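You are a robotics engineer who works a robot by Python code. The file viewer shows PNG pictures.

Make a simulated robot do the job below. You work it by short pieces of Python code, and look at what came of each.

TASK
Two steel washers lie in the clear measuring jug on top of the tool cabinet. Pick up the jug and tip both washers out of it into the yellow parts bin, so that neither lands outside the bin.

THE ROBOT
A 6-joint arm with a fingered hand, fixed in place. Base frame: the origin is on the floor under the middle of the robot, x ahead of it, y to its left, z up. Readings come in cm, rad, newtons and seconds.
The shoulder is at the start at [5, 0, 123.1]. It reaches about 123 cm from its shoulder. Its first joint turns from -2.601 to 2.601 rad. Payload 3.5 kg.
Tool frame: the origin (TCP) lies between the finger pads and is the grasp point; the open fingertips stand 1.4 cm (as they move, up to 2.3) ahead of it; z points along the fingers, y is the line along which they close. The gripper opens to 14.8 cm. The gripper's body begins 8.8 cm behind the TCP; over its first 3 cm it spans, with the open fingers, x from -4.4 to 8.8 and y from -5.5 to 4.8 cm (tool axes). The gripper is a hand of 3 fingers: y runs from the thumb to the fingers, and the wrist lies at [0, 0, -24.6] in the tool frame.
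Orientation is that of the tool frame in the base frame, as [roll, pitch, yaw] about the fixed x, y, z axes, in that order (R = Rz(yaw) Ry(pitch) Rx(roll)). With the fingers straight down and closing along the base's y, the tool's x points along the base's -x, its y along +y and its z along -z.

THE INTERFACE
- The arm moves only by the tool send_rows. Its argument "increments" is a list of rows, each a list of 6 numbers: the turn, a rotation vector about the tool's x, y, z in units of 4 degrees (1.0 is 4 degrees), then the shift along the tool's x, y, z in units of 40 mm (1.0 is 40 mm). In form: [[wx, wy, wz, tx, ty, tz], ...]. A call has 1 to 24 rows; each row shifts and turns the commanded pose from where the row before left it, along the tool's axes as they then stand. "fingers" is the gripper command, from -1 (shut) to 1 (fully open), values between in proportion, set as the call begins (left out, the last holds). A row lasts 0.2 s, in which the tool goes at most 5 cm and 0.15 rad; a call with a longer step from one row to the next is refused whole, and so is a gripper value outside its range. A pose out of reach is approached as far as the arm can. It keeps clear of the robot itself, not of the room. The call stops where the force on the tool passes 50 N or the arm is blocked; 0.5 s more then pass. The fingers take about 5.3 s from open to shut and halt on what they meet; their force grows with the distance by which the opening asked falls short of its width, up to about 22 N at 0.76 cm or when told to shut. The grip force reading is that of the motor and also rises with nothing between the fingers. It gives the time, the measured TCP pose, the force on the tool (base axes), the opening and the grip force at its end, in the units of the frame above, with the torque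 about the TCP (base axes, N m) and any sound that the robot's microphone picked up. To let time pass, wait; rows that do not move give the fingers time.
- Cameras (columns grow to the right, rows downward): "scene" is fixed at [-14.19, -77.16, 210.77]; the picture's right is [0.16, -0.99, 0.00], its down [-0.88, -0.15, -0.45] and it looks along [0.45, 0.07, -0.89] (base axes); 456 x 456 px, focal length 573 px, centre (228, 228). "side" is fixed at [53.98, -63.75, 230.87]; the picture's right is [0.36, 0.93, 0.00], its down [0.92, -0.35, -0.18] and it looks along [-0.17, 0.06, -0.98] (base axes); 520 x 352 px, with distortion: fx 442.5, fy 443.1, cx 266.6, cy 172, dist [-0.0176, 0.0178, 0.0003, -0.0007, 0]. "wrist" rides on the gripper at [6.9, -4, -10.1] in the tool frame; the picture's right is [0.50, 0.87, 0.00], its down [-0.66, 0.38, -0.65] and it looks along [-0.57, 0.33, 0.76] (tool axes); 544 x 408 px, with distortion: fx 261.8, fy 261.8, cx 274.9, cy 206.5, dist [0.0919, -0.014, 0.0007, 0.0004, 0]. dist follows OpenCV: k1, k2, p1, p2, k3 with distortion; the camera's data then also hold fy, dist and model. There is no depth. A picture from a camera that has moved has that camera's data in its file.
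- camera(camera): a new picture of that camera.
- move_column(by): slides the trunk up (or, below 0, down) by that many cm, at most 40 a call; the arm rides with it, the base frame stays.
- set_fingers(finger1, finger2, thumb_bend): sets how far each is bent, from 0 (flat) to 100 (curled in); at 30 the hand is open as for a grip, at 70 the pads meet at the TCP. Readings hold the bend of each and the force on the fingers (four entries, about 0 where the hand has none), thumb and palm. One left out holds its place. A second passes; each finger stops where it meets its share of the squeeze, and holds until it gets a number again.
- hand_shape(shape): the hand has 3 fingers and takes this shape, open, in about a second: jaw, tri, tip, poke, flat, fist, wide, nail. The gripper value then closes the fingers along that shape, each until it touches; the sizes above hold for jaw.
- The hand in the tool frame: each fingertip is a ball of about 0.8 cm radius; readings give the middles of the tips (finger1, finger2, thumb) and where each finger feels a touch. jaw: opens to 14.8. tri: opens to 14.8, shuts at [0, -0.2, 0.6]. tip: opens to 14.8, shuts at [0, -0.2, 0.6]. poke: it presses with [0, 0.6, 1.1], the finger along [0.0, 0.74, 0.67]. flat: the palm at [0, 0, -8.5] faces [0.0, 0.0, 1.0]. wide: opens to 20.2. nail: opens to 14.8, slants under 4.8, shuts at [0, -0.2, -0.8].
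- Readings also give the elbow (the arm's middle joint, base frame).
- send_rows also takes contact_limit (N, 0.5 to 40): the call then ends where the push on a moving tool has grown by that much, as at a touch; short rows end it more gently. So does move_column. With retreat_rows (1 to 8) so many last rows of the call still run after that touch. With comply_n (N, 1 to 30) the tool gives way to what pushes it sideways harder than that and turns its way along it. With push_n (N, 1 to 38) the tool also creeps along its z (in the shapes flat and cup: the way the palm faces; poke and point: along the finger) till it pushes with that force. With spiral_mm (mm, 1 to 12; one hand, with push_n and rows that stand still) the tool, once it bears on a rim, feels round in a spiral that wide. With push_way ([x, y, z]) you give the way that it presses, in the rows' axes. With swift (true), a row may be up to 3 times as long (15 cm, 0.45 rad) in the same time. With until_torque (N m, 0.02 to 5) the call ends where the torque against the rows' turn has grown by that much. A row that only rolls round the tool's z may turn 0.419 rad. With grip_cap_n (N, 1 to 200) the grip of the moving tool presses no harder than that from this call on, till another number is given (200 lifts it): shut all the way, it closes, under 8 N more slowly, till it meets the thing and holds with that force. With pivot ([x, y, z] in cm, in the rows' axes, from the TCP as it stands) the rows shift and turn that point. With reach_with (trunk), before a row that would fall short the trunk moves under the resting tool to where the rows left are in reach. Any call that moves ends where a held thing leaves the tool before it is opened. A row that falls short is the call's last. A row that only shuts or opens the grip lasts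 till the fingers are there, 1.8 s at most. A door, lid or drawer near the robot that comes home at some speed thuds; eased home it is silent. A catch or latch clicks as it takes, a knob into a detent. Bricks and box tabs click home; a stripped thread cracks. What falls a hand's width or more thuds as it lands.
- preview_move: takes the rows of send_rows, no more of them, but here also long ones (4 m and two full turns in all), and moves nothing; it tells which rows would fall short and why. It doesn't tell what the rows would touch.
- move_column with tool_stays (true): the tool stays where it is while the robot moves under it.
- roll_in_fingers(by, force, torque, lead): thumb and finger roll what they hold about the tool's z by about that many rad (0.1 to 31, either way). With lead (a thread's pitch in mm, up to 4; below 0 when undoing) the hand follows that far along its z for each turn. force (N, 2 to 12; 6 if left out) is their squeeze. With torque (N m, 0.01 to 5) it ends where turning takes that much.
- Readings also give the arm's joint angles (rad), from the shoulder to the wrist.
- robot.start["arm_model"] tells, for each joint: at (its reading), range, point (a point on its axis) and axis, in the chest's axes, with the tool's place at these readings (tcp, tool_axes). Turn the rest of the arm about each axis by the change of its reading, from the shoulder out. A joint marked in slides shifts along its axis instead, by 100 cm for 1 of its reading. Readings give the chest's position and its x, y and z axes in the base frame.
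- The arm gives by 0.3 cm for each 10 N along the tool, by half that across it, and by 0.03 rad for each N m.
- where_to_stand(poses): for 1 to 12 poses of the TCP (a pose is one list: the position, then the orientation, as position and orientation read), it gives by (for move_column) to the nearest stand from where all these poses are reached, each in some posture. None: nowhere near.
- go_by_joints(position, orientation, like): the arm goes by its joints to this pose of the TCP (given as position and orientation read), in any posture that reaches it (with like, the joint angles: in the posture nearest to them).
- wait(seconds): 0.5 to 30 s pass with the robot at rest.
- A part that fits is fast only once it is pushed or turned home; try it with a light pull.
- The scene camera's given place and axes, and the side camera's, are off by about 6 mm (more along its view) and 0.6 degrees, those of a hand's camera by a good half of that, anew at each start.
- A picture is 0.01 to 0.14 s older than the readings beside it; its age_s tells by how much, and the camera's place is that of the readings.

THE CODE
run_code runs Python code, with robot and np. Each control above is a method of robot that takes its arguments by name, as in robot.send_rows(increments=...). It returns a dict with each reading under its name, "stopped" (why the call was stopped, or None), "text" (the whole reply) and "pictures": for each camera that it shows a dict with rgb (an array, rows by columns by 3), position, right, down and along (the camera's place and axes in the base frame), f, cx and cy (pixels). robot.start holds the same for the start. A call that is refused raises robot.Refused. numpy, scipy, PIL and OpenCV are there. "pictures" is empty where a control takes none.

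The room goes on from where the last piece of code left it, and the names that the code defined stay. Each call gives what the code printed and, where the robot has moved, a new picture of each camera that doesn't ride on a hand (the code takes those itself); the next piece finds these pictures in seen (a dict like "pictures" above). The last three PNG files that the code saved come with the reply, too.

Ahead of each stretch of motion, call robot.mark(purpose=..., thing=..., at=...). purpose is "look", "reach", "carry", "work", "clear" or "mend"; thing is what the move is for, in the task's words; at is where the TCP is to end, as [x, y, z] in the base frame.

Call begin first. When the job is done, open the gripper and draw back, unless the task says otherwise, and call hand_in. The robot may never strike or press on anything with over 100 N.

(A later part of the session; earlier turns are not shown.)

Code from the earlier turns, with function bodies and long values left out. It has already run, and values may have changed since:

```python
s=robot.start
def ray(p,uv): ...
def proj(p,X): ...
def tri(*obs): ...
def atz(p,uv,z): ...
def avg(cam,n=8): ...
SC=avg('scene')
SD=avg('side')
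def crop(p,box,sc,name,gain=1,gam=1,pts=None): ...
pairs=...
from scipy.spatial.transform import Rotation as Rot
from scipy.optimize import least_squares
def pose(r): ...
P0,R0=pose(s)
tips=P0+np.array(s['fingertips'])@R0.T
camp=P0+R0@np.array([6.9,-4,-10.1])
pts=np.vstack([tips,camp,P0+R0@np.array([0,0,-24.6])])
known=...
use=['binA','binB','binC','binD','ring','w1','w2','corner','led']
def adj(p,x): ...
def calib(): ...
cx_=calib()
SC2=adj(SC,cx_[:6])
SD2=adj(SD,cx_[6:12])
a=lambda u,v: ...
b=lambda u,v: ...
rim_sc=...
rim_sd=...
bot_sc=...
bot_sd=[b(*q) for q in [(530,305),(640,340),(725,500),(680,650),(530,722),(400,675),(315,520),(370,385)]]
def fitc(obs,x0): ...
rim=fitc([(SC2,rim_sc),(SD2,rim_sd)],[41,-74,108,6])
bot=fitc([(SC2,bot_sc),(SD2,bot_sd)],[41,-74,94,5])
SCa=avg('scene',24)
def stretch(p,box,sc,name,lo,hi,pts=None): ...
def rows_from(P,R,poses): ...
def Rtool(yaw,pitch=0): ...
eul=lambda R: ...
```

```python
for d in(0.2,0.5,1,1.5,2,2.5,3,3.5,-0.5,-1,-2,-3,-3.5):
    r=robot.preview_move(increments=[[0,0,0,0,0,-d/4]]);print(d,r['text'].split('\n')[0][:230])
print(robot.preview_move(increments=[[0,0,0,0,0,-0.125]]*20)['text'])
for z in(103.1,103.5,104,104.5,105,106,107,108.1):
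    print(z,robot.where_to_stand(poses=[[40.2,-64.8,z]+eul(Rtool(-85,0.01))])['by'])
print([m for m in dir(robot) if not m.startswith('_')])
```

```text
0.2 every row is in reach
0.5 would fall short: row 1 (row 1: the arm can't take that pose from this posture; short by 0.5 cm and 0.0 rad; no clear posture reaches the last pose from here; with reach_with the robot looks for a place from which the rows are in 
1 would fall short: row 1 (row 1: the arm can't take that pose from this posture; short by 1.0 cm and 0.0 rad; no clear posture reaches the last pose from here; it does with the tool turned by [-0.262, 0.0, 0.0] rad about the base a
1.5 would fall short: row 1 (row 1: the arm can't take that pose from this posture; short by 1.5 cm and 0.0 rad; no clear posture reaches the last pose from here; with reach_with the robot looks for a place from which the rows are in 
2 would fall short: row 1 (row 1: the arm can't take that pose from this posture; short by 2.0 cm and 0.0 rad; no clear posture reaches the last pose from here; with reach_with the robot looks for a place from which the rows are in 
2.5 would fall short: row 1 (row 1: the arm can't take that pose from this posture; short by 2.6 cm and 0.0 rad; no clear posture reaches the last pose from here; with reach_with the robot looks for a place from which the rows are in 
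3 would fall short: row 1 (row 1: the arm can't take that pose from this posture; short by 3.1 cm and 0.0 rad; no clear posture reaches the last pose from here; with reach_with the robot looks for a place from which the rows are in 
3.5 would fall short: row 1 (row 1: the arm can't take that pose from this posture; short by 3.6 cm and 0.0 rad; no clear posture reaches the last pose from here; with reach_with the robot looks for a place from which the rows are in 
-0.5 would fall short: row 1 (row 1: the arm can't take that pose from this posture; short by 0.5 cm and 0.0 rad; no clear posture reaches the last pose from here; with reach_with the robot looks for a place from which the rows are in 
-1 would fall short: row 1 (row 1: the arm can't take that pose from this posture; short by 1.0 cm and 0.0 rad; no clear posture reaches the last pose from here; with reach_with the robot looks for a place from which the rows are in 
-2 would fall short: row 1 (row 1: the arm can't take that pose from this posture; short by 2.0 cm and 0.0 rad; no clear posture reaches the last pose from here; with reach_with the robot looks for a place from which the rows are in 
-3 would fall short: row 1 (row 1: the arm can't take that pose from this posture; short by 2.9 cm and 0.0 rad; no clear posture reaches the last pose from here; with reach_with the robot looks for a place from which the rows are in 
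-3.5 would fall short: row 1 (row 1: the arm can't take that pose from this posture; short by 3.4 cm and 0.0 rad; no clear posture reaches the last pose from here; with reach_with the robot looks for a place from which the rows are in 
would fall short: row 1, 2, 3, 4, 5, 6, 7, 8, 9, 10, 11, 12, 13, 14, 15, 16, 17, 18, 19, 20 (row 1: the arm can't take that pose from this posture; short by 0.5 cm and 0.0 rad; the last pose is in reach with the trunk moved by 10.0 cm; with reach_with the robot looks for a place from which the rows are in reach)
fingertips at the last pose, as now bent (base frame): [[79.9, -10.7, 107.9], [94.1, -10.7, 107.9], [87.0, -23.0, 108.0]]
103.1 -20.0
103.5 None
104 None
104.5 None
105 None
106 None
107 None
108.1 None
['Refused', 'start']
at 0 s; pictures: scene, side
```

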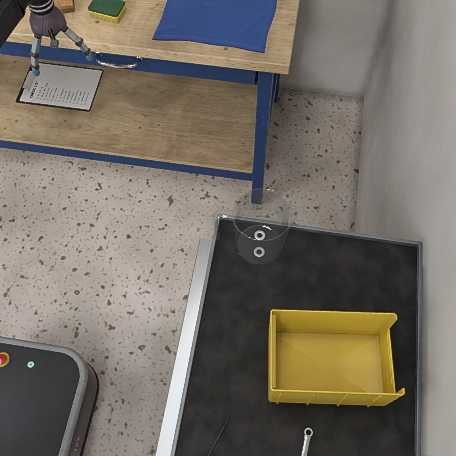

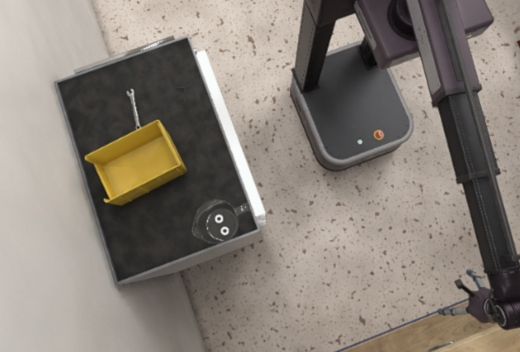

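```python
am=s['arm_model']
def fk(q,zc):
    P=np.array(am['tcp'],float);R=np.array(am['tool_axes'],float).T
    for i in range(6,-1,-1):
        d=q[i]-am['at'][i];ax=np.array(am['axis'][i],float);pt=np.array(am['point'][i],float)
        if not ax.any():continue
        ax/=np.linalg.norm(ax)
        if am['slides'][i]:P=P+100*d*ax
        else:
            M=Rot.from_rotvec(ax*d).as_matrix();P=pt+M@(P-pt);R=M@R
    return P+[0,0,zc],R
def ik(P,R,q0):
    def mk(x):return [x[0],0,x[1]/2,x[1]/2,x[2],x[3],x[4]]
    def res(x):
        p,r=fk(mk(x),x[5]*100);return np.r_[(p-P)/25,Rot.from_matrix(r.T@R).as_rotvec()]
    return least_squares(res,q0).x
def qof(r):
    j=r['joint angles'];return np.array([j[0],j[2]+j[3],j[4],j[5],j[6],r['chest position'][2]/100])
def ease(n,k=3):
    v=np.minimum(1,np.minimum(np.arange(1,n+1),np.arange(n,0,-1))/(k+0.));return np.cumsum(v)/v.sum()
# handle points on near/far planes
ctr=np.array([41.05,-74.2]);ha=np.radians(94.8);hd=np.array([np.cos(ha),np.sin(ha),0]);hn=np.array([np.sin(ha),-np.cos(ha),0])
def onplane(p,uv,off):
    o,v=ray(p,uv);c=np.r_[ctr,0]+off*hn;X=o+v*((c-o)@hn)/(v@hn);return round((X-c)@hd,2),round(X[2],2)
a=lambda u,v:(205+u/16,200+v/16)
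print('far',[onplane(SC2,a(*q),1.1) for q in[(460,165),(220,165),(140,230),(235,510)]])
print('near',[onplane(SC2,a(*q),-1.1) for q in[(440,330),(280,320),(135,370),(205,650),(235,600)]])
Rg=Rtool(4.8,8);zw=(P0-24.6*R0[:,2])[2]
Pg=np.r_[ctr,0]+9.1*hd-6.5*hn
w=Rot.from_matrix(Rg@R0.T).as_rotvec();print(w,np.linalg.norm(w))
for ww in(w,w*(1-2*np.pi/np.linalg.norm(w))):
    poses=[];q=qof(s)
    for t in ease(24,3):
        R=Rot.from_rotvec(ww*t).as_matrix()@R0;P=P0+(Pg-P0)*t;P[2]=zw+24.6*R[2,2];poses.append((P,R));q=ik(P,R,q)
        if len(poses)%3==0:print(P.round(1),q.round(2))
    rows=rows_from(P0,R0,poses);A=np.array(rows)
    print(np.radians(4*np.linalg.norm(A[:,:3],axis=1)).max(),4*np.linalg.norm(A[:,3:],axis=1).max())
    print(robot.preview_move(increments=rows)['text'])
```

```text
far [(np.float64(5.8), np.float64(108.84)), (np.float64(8.87), np.float64(108.44)), (np.float64(9.95), np.float64(106.56)), (np.float64(8.89), np.float64(98.68))]
near [(np.float64(5.89), np.float64(108.49)), (np.float64(7.92), np.float64(108.48)), (np.float64(9.81), np.float64(106.86)), (np.float64(9.11), np.float64(98.77)), (np.float64(8.67), np.float64(100.37))]
[ 2.01860746  0.08552561 -2.3246345 ] 3.0799377014701674
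[ 82.2 -19.4  98.8] [ 0.3   0.37  0.18 -1.61 -1.66  1.23]
[ 74.9 -26.4 100.9] [ 0.5   0.33  0.44 -1.69 -1.51  1.23]
[ 67.7 -33.3 104.4] [ 0.71  0.3   0.69 -1.77 -1.32  1.23]
[ 60.4 -40.2 108.7] [ 0.91  0.28  0.92 -1.83 -1.09  1.23]
[ 53.2 -47.2 113. ] [ 1.1   0.27  1.14 -1.84 -0.81  1.23]
[ 45.9 -54.1 116.7] [ 1.27  0.25  1.3  -1.79 -0.51  1.23]
[ 38.6 -61.1 119. ] [ 1.42  0.24  1.41 -1.69 -0.2   1.23]
[ 33.8 -65.7 119.6] [ 1.5   0.24  1.43 -1.59 -0.    1.23]
0.1399971682486445 3.65862902618068
every row is in reach
fingertips at the last pose, as now bent (base frame): [[35.7, -69.5, 126.7], [33.7, -69.7, 112.6], [33.7, -57.4, 119.6]]
[ 82.2 -19.4  98.9] [ 0.19  0.34 -0.18 -1.51 -1.98  1.23]
[ 74.9 -26.4 101.1] [ 0.23  0.24 -0.41 -1.33 -2.31  1.23]
[ 67.7 -33.3 104.8] [ 0.33  0.14 -0.55 -1.05 -2.68  1.23]
[ 60.4 -40.2 109.3] [ 0.53  0.05 -0.46 -0.67 -3.2   1.23]
[ 53.2 -47.2 113.8] [ 0.84  0.01  0.46 -0.43 -4.49  1.23]
[ 45.9 -54.1 117.3] [ 1.18  0.05  1.25 -0.82 -5.59  1.23]
[ 38.6 -61.1 119.3] [ 1.41  0.15  1.42 -1.3  -6.05  1.23]
[ 33.8 -65.7 119.6] [ 1.5   0.24  1.43 -1.59 -6.29  1.23]
0.14560216389588335 3.682930491157563
would fall short: row 12, 13, 14, 15, 16, 17, 18, 19, 20, 21, 22, 23, 24 (row 12: joint 6 at its end (1 is at the shoulder); short by 2.9 cm and 0.122 rad; another posture of the arm reaches the last pose; with reach_with the robot looks for a place from which the rows are in reach)
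fingertips at the last pose, as now bent (base frame): [[35.6, -69.6, 126.6], [33.7, -69.7, 112.5], [33.6, -57.4, 119.5]]
at 0 s; pictures: scene, side
```

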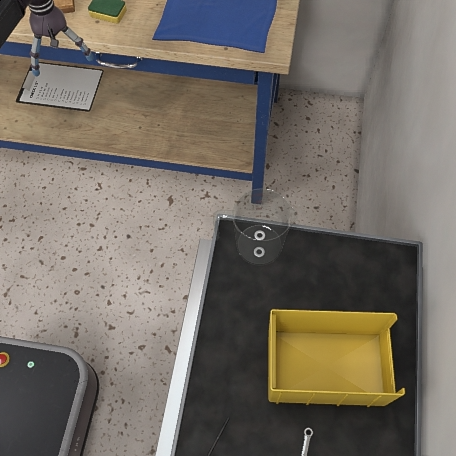

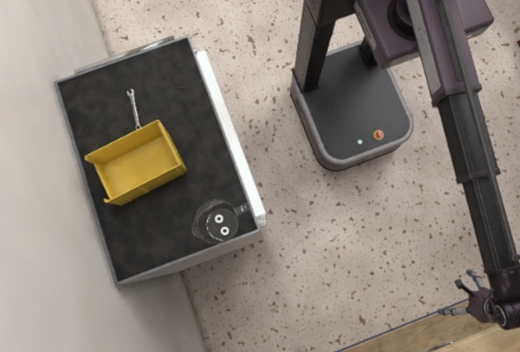

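```python
def show(r):
    print({k:r[k] for k in r if k not in('pictures','text','chest axes','elbow','shape')})
Pg=np.r_[ctr,0]+8.8*hd-6.5*hn
poses=[]
for t in ease(24,3):
    R=Rot.from_rotvec(w*t).as_matrix()@R0;P=P0+(Pg-P0)*t;P[2]=zw+24.6*R[2,2];poses.append((P,R))
robot.mark(purpose='reach',thing='clear measuring jug',at=[40.3,-65.3,103.0])
r1=robot.send_rows(increments=rows_from(P0,R0,poses),fingers=-0.35);show(r1)
W1=avg('wrist');S1=avg('scene');D1=avg('side')
P1,R1=pose(r1);tips1=P1+np.array(r1['fingertips'])@R1.T
crop(W1,(0,0,544,408),2,'a.png')
crop(S1,(170,150,300,280),8,'b.png',pts=proj(SC2,tips1))
crop(D1,(185,160,285,260),10,'c.png',pts=proj(SD2,tips1))
```

```text
{'stopped': None, 'clock': 1.5, 'position': [80.45, -21.04, 99.28], 'orientation': [2.903, -0.042, 2.861], 'contact_force': [-0.5, -0.6, 0.4], 'torque': [0.0, 0.01, -0.01], 'finger_gap': 7.04, 'gripper_force': 0.0, 'bend': [54.0, 54.0, 48.0], 'finger forces': [0.1, 0.1, 0.1, 0.0, 0.1, 0.0], 'fingertips': [[3.31, 1.96, 0.63], [-3.31, 1.87, 0.58], [-0.03, -4.83, 0.6]], 'joint angles': [0.346, 0.0, 0.173, 0.182, 0.234, -1.627, -1.623], 'out of reach, approached as far as the arm can': "row 4 (row 4: the arm can't take that pose from this posture; short by 1.1 cm and 0.052 rad)", "joints allow a turn about the tool's z of": [4.538, -1.396], 'trunk travel left (down, up)': [-74.6, 22.4], 'chest position': [-0.01, -0.01, 123.12]}
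at 2 s; pictures: scene, side, a.png, b.png, c.png
```

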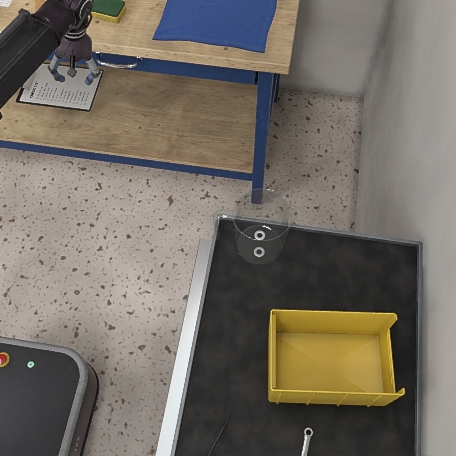

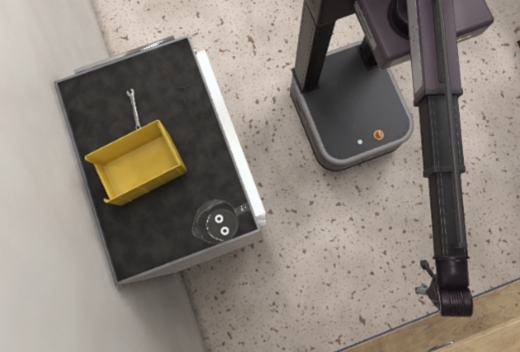

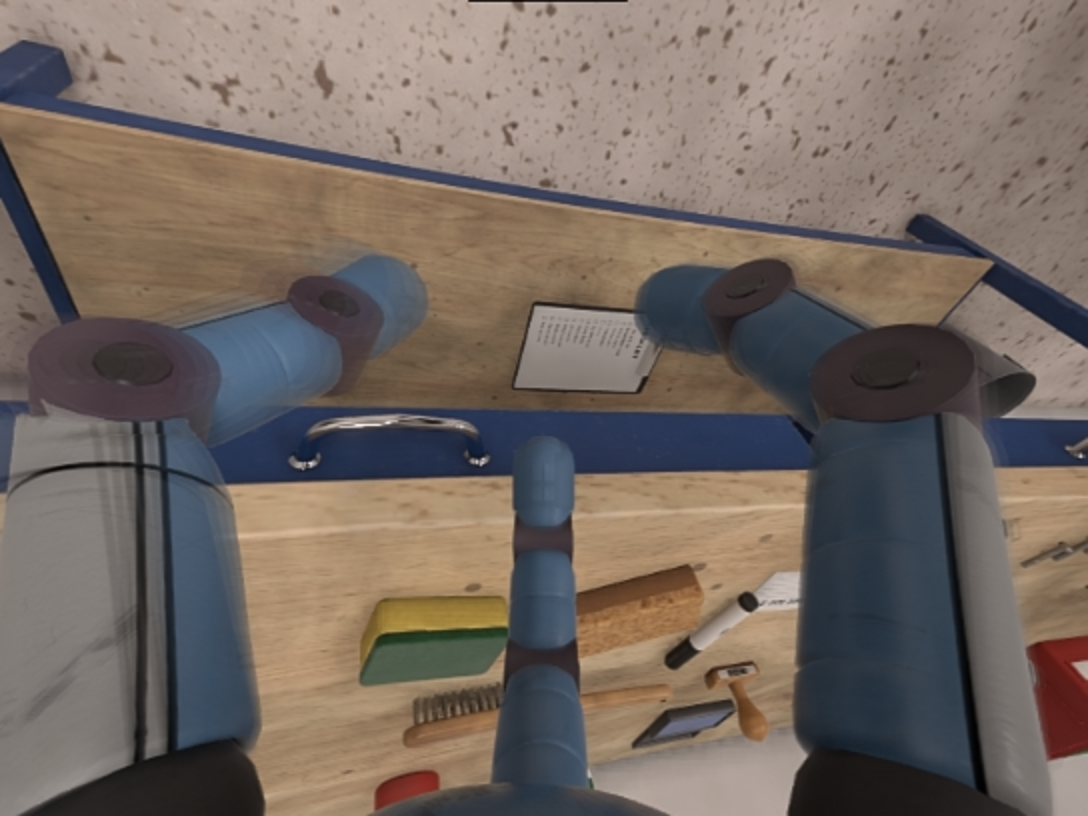

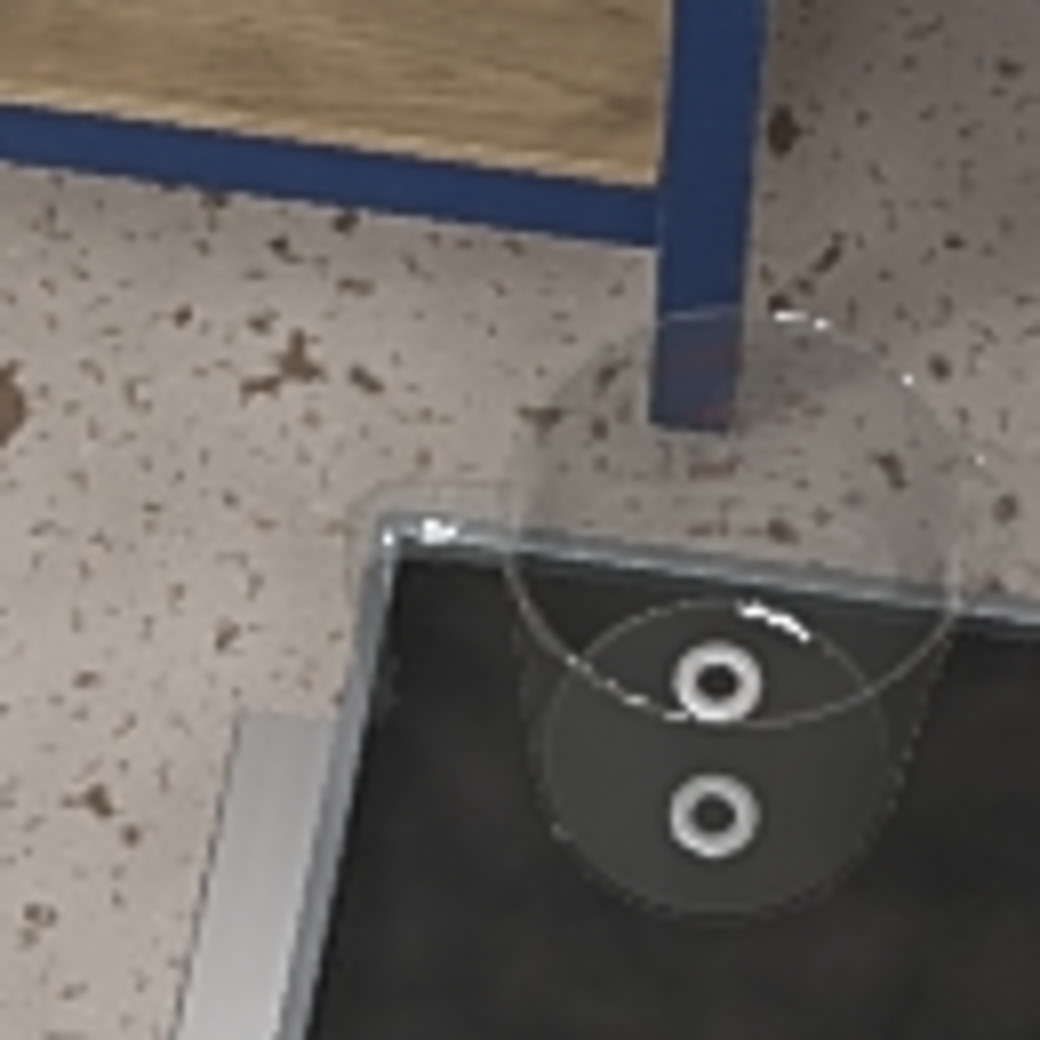

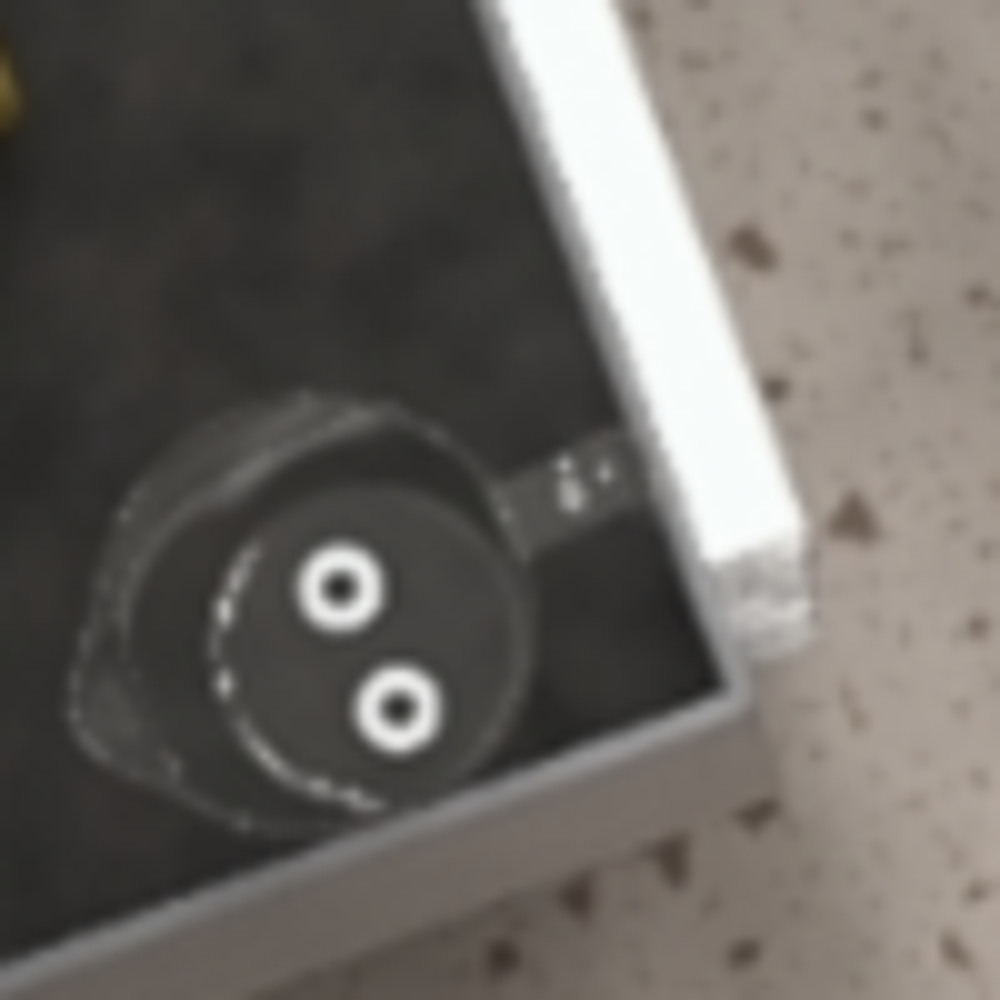

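```python
print(r1['text'])
print(P1-24.6*R1[:,2],fk(r1['joint angles'],123.1)[0])
for i in(2,3):
    print(poses[i][0]-P1,Rot.from_matrix(poses[i][1]@R1.T).as_rotvec())
for d in(0,0.05,0.1,0.15,0.2,0.25,0.3,0.4,0.5,1,-0.05,-0.1,-0.15,-0.2,-0.25,-0.3,-0.4,-0.5,-1):
    r=robot.preview_move(increments=rows_from(P1,R1,[(P1+[-2,-2,d],R1)]));print(d,r['text'].split('\n')[0][:130])
print(robot.preview_move(increments=rows_from(P1,R1,poses[3:]))['text'])
```

```text
clock: 1.5
position: [80.45, -21.04, 99.28]
orientation: [2.903, -0.042, 2.861]
contact_force: [-0.5, -0.6, 0.4]
torque: [0.0, 0.01, -0.01]
finger_gap: 7.04
gripper_force: 0.0
shape: jaw
bend: [54.0, 54.0, 48.0]
finger forces: [0.1, 0.1, 0.1, 0.0, 0.1, 0.0]
fingertips: [[3.31, 1.96, 0.63], [-3.31, 1.87, 0.58], [-0.03, -4.83, 0.6]]
joint angles: [0.346, 0.0, 0.173, 0.182, 0.234, -1.627, -1.623]
elbow: [70.44, -23.35, 123.11]
out of reach, approached as far as the arm can: row 4 (row 4: the arm can't take that pose from this posture; short by 1.1 cm and 0.052 rad)
joints allow a turn about the tool's z of: [4.538, -1.396]
trunk travel left (down, up): [-74.6, 22.4]
chest position: [-0.01, -0.01, 123.12]
chest axes: [[1.0, 0.0001, 0.0], [-0.0001, 1.0, 0.0001], [0.0, -0.0001, 1.0]]
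[ 79.80438367 -26.90441141 123.1620405 ] [ 80.42110866 -21.14308539  99.24693785]
[ 1.71694831  1.57865738 -0.45972155] [-5.95129844e-02  2.58270661e-05  7.48547426e-02]
[-0.69957754 -0.74701393  0.04746224] [ 0.03237996  0.0036164  -0.03070113]
0 every row is in reach
0.05 every row is in reach
0.1 every row is in reach
0.15 would fall short: row 1 (row 1: the arm can't take that pose from this posture; short by 1.0 cm and 0.0 rad; no clear posture reac
0.2 would fall short: row 1 (row 1: the arm can't take that pose from this posture; short by 1.0 cm and 0.0 rad; no clear posture reac
0.25 would fall short: row 1 (row 1: the arm can't take that pose from this posture; short by 1.8 cm and 0.0 rad; no clear posture reac
0.3 would fall short: row 1 (row 1: the arm can't take that pose from this posture; short by 1.9 cm and 0.0 rad; no clear posture reac
0.4 would fall short: row 1 (row 1: the arm can't take that pose from this posture; short by 1.9 cm and 0.0 rad; no clear posture reac
0.5 would fall short: row 1 (row 1: the arm can't take that pose from this posture; short by 2.0 cm and 0.0 rad; no clear posture reac
1 would fall short: row 1 (row 1: the arm can't take that pose from this posture; short by 2.7 cm and 0.0 rad; no clear posture reac
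-0.05 every row is in reach
-0.1 every row is in reach
-0.15 every row is in reach
-0.2 every row is in reach
-0.25 every row is in reach
-0.3 every row is in reach
-0.4 every row is in reach
-0.5 would fall short: row 1 (row 1: the arm can't take that pose from this posture; short by 1.0 cm and 0.0 rad; no clear posture reac
-1 would fall short: row 1 (row 1: the arm can't take that pose from this posture; short by 2.5 cm and 0.0 rad; no clear posture reac
would fall short: row 14 (row 14: the arm can't take that pose from this posture; short by 2.5 cm and 0.087 rad; no clear posture reaches the last pose from here; it does with the tool turned by [0.035, 0.0, 0.262] rad about the base axes; with reach_with the robot looks for a place from which the rows are in reach)
fingertips at the last pose, as now bent (base frame): [[35.2, -67.6, 122.6], [34.4, -67.7, 117.1], [34.4, -62.3, 119.8]]
at 2 s; pictures: scene, side
```

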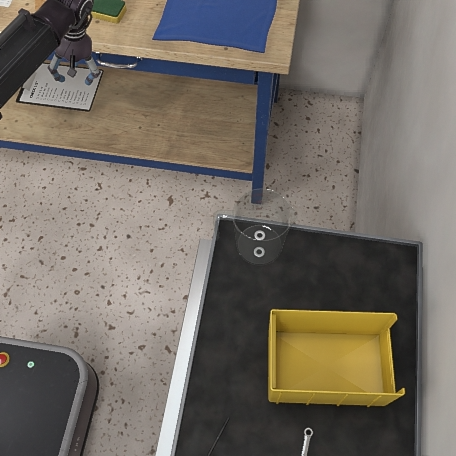

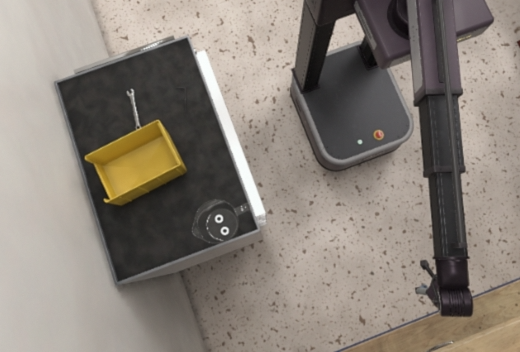

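```python
KEY='fingertips at the last pose, as now bent (base frame)'
def ptips(rows): return np.array(robot.preview_move(increments=rows)[KEY])
import time
t0=time.time()
def cmdR():
    cols=[]
    for i in range(3):
        e=[0.]*6;e[3+i]=90.;m=[-v for v in e]
        cols.append((ptips([e])-ptips([m])).mean(0)/720)
    U,_,Vt=np.linalg.svd(np.stack(cols,1));return U@Vt
Rc=cmdR();print(Rot.from_matrix(Rc@R1.T).as_rotvec(),time.time()-t0)
def cmdP():
    return np.mean([ptips([[0,0,0,0,0,0]]),ptips([[45,0,0,0,0,0]]),ptips([[0,45,0,0,0,0]]),ptips([[0,0,45,0,0,0]])],axis=(0,1))
Pc=cmdP();print(Pc,Pc-24.57*Rc[:,2],time.time()-t0)
print((ptips([[0]*6])-Pc)@Rc)
Pf,Rf=fk(r1['joint angles'],123.1);print(Rot.from_matrix(Rc@Rf.T).as_rotvec())
```

```text
Traceback (most recent call last):
  File "code11", line 12, in <module>
    Rc=cmdR();print(Rot.from_matrix(Rc@R1.T).as_rotvec(),time.time()-t0)
  File "code11", line 10, in cmdR
    cols.append((ptips([e])-ptips([m])).mean(0)/720)
                 ~~~~~^^^^^
  File "code11", line 3, in ptips
    def ptips(rows): return np.array(robot.preview_move(increments=rows)[KEY])
                                     ~~~~~~~~~~~~~~~~~~^^^^^^^^^^^^^^^^^
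Refused: 90.0 is not a number from -37.5 to 37.5
at 2 s; pictures: none, as the robot has not moved
```

```python
t0=time.time()
def cmdR():
    cols=[]
    for i in range(3):
        e=[0.]*6;e[3+i]=37.5;m=[-v for v in e]
        cols.append((ptips([e])-ptips([m])).mean(0)/300)
    U,_,Vt=np.linalg.svd(np.stack(cols,1));return U@Vt
Rc=cmdR();print(Rot.from_matrix(Rc@R1.T).as_rotvec(),time.time()-t0)
def cmdP():
    return np.mean([ptips([[0,0,0,0,0,0]]),ptips([[22.5,0,0,0,0,0]]*2),ptips([[0,22.5,0,0,0,0]]*2),ptips([[0,0,22.5,0,0,0]]*2)],axis=(0,1))
Pc=cmdP();print(Pc,Pc-24.57*Rc[:,2],time.time()-t0)
print((ptips([[0]*6])-Pc)@Rc)
Pf,Rf=fk(r1['joint angles'],123.1);print(Rot.from_matrix(Rc@Rf.T).as_rotvec())
```

```text
[-8.23713135e-05  1.19099491e-03  2.55624386e-03] 1.3414735794067383
[ 80.55833333 -21.00833333  99.51666667] [ 79.95688591 -26.86522107 123.37080734] 1.9166524410247803
[[ 2.82498207  1.59176288  0.63207376]
 [-2.81017375  1.54716114  0.577032  ]
 [-0.04307442 -3.66561799  0.56727948]]
[0.00150286 0.00032643 0.00399741]
at 2 s; pictures: scene, side
```

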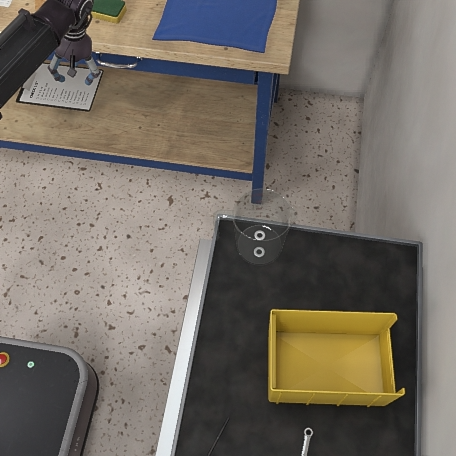

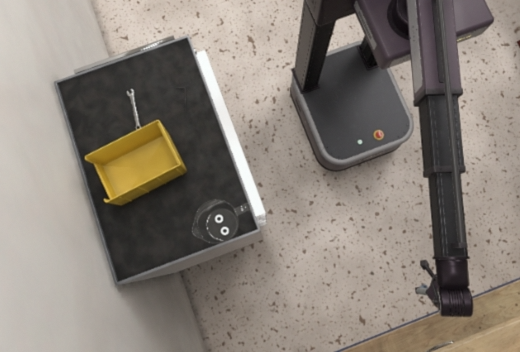

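```python
L=24.57;zw=123.14
w=Rot.from_matrix(Rg@Rc.T).as_rotvec()
poses=[]
for t in ease(24,3):
    R=Rot.from_rotvec(w*t).as_matrix()@Rc;P=Pc+(Pg-Pc)*t;P[2]=zw+L*R[2,2];poses.append((P,R))
rows=rows_from(Pc,Rc,poses)
pv=robot.preview_move(increments=rows);print(pv['text'])
if 'would fall short' not in pv:
    r1=robot.send_rows(increments=rows);show(r1)
    W1=avg('wrist');S1=avg('scene');D1=avg('side')
    P1,R1=pose(r1);tips1=P1+np.array(r1['fingertips'])@R1.T
    crop(W1,(0,0,544,408),2,'a.png')
    crop(S1,(170,150,300,280),8,'b.png',pts=proj(SC2,tips1))
    crop(D1,(185,160,285,260),10,'c.png',pts=proj(SD2,tips1))
```

```text
every row is in reach
fingertips at the last pose, as now bent (base frame): [[34.9, -67.5, 122.4], [34.2, -67.6, 116.9], [34.1, -62.3, 119.7]]
{'stopped': None, 'clock': 7.2, 'position': [33.91, -66.07, 119.66], 'orientation': [-3.121, -1.432, 0.065], 'contact_force': [0.5, 0.3, -0.5], 'torque': [-0.01, -0.02, 0.0], 'finger_gap': 4.82, 'gripper_force': 0.1, 'bend': [57.0, 57.0, 57.0], 'finger forces': [0.1, 0.1, 0.0, 0.0, 0.1, 0.1], 'fingertips': [[2.79, 1.59, 0.68], [-2.8, 1.56, 0.63], [0.04, -3.2, 0.61]], 'joint angles': [1.503, 0.0, 0.117, 0.126, 1.433, -1.588, 0.0], "joints allow a turn about the tool's z of": [2.967, -2.967], 'trunk travel left (down, up)': [-74.6, 22.4], 'chest position': [-0.02, -0.01, 123.03]}
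at 7 s; pictures: scene, side, a.png, b.png, c.png
```

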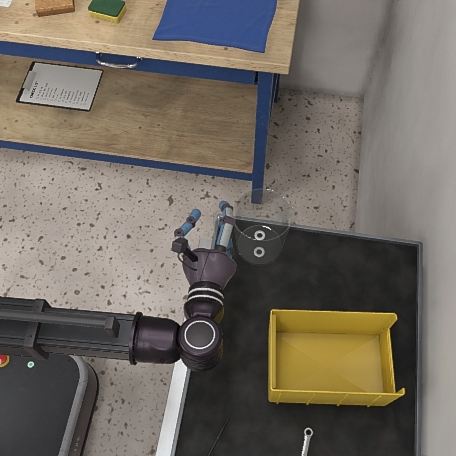

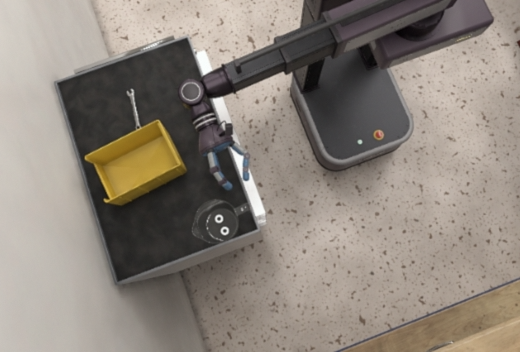

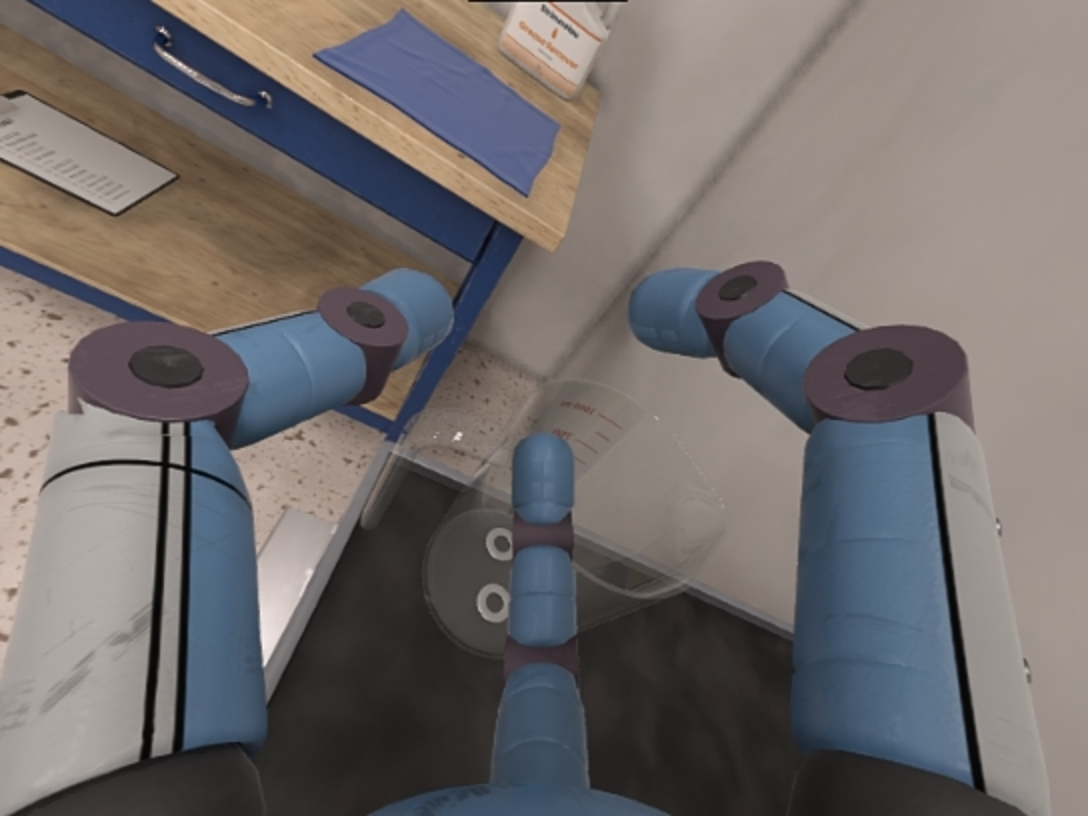

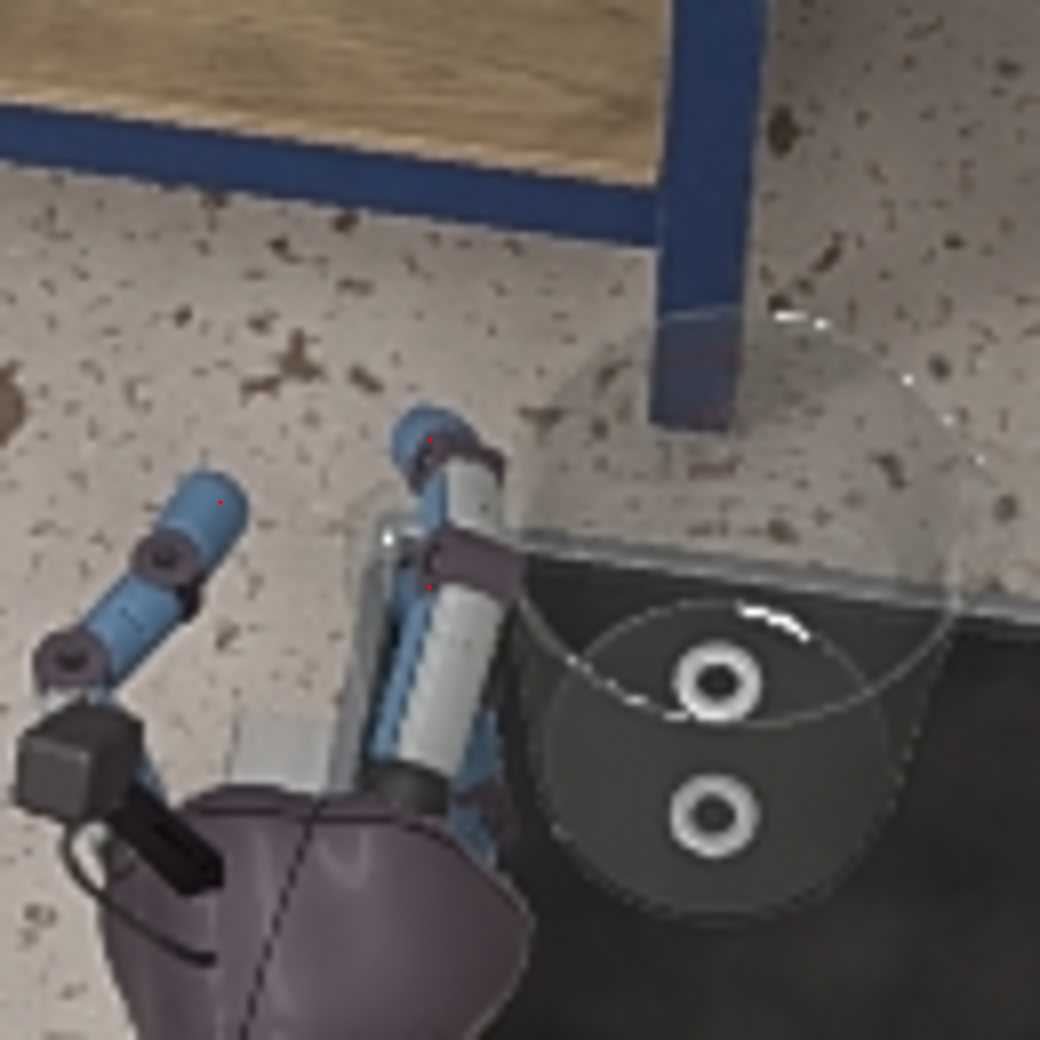

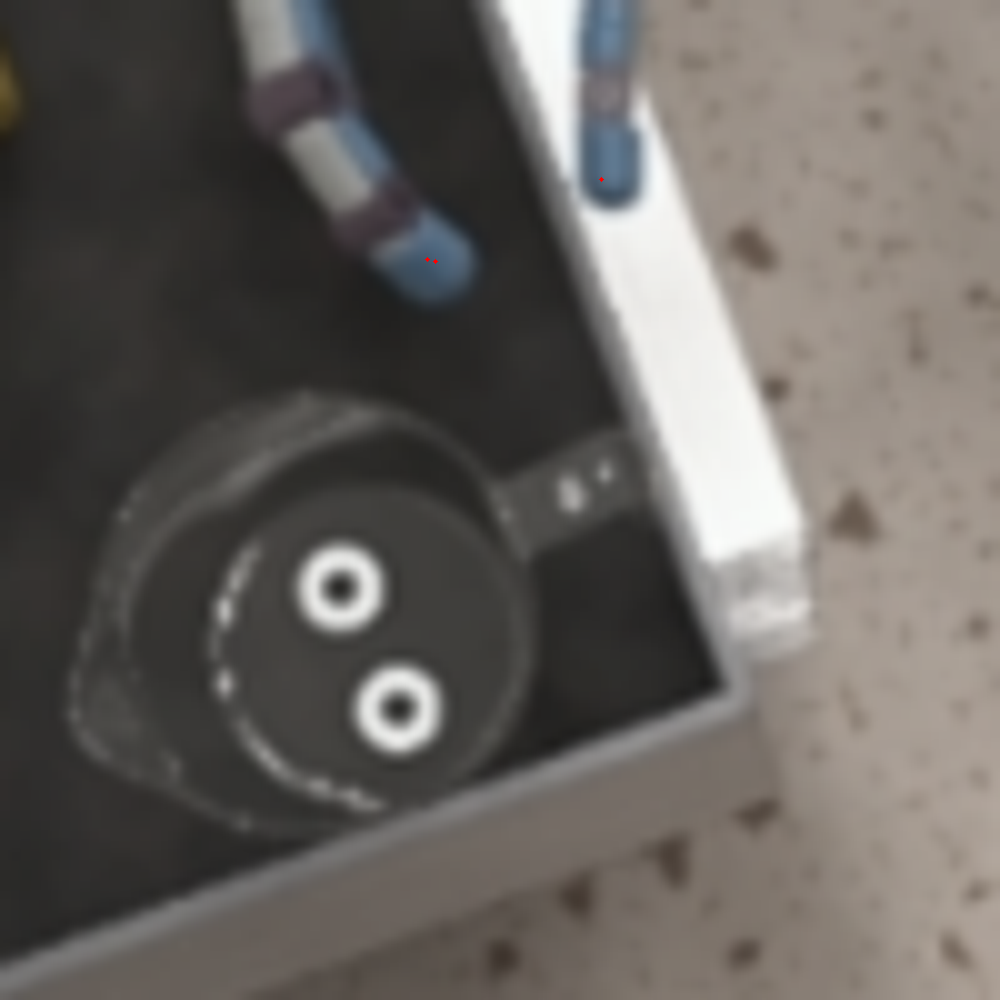

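```python
crop(W1,(165,180,285,300),9,'a.png',gam=0.8)
crop(W1,(200,175,380,340),6,'b.png',gam=0.8,pts=proj(W1,np.vstack([tips1]+[[[c[0]+c[3]*np.cos(t),c[1]+c[3]*np.sin(t),c[2]] for t in np.arange(0,6.28,.2)] for c in(rim,bot)])))
print(proj(W1,tips1)*2)
print('wrist top',tri((SC2,(199,333.5)),(SD2,(191,91))),P1-L*R1[:,2])
for n,u,v in[('k2',(170,556),(365,314)),('k1',(70,660),(166,367))]:
    X,e=tri((SC2,(170+u[0]/8,150+u[1]/8)),(W1,(v[0]/2,v[1]/2)));print(n,(X-P1)@R1,e)
print(tri((SC2,pairs['w1'][0]),(SD2,pairs['w1'][1]),(W1,(502/2,544/2))),tri((SC2,pairs['w2'][0]),(SD2,pairs['w2'][1]),(W1,(494/2,603/2))))
```

```text
[[670.31247322 312.16756519]
 [549.53929386 458.01174382]
 [433.46705527 313.20807851]]
wrist top (array([ 10.18, -67.97, 126.45]), [0.02, 0.02]) [  9.66568099 -68.15510025 123.05856623]
k2 [ 0.51380965 -4.27076137 -1.29383033] [0.18, 0.18]
k1 [ 1.36738713 -5.91194751 -4.98056514] [0.1, 0.1]
(array([ 43.21, -73.95,  96.32]), [0.1, 0.02, 0.1]) (array([ 39.13, -74.37,  96.27]), [0.08, 0.02, 0.08])
at 7 s; pictures: a.png, b.png
```

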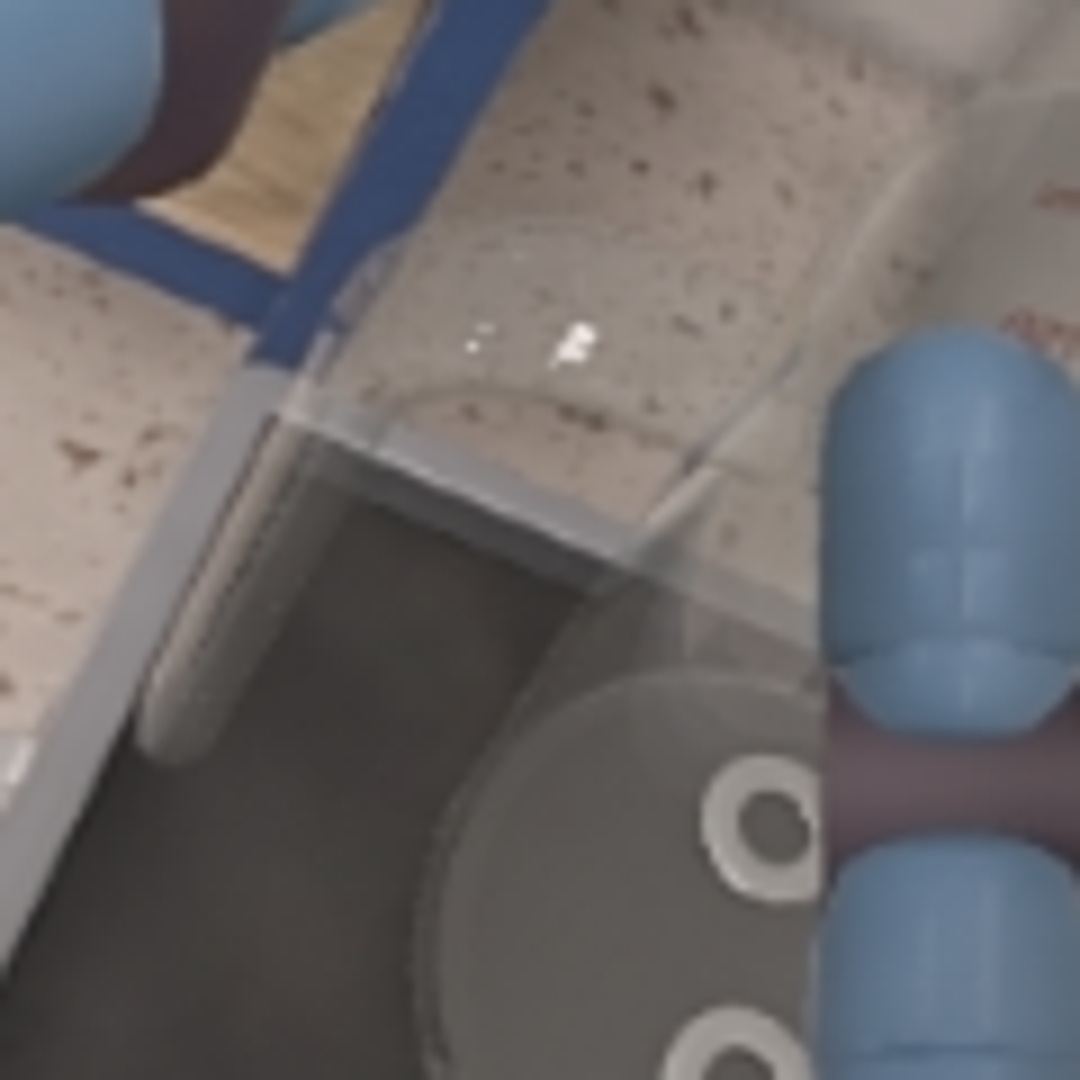

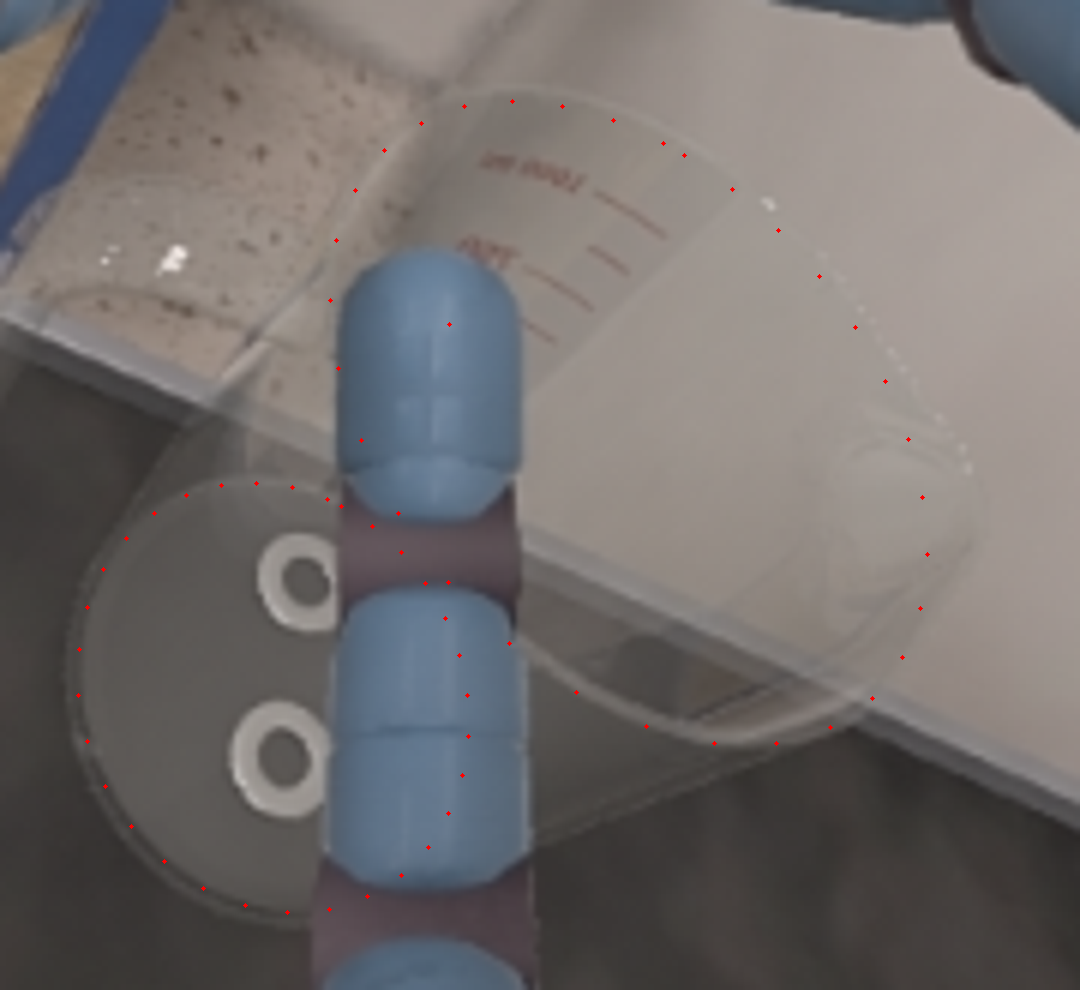

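```python
a=lambda u,v:(165+u/9,180+v/9)
print('near inner',[onplane(W1,a(*q),-1.0) for q in[(700,455),(600,415),(500,395),(420,405),(375,460),(300,600),(215,740)]])
print('end',[onplane(W1,a(*q),-1.0) for q in[(170,767),(138,740),(200,590),(280,420)]])
print('far outer',[onplane(W1,a(*q),1.0) for q in[(560,218),(450,218),(380,250),(320,340),(200,590)]])
r2=robot.move_column(by=-16.6);show(r2)
W2=avg('wrist');P2,R2=pose(r2);tips2=P2+np.array(r2['fingertips'])@R2.T
crop(W2,(0,0,544,408),2,'a.png')
crop(W2,(180,90,380,260),6,'b.png',gam=0.8)
```

```text
near inner [(np.float64(6.45), np.float64(108.77)), (np.float64(7.59), np.float64(108.8)), (np.float64(8.57), np.float64(108.52)), (np.float64(9.2), np.float64(107.9)), (np.float64(9.28), np.float64(106.72)), (np.float64(9.12), np.float64(103.65)), (np.float64(9.03), np.float64(99.97))]
end [(np.float64(9.31), np.float64(98.97)), (np.float64(9.83), np.float64(99.41)), (np.float64(10.13), np.float64(103.18)), (np.float64(10.33), np.float64(106.82))]
far outer [(np.float64(8.57), np.float64(109.11)), (np.float64(9.55), np.float64(108.45)), (np.float64(10.01), np.float64(107.53)), (np.float64(10.08), np.float64(105.66)), (np.float64(9.79), np.float64(99.81))]
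{'stopped': None, 'clock': 9.6, 'position': [33.89, -66.18, 103.1], 'orientation': [-3.127, -1.436, 0.071], 'contact_force': [-0.7, -0.7, -0.6], 'torque': [-0.01, 0.01, -0.06], 'finger_gap': 4.82, 'gripper_force': 0.1, 'bend': [57.0, 57.0, 57.0], 'finger forces': [0.0, 0.0, 0.0, 0.0, 0.0, 0.0], 'fingertips': [[2.79, 1.59, 0.68], [-2.8, 1.56, 0.63], [0.04, -3.2, 0.61]], 'joint angles': [1.503, 0.0, 0.117, 0.126, 1.435, -1.588, 0.0], 'trunk travel left (down, up)': [-58.0, 39.0], 'chest position': [-0.01, 0.02, 106.42]}
at 10 s; pictures: scene, side, a.png, b.png
```

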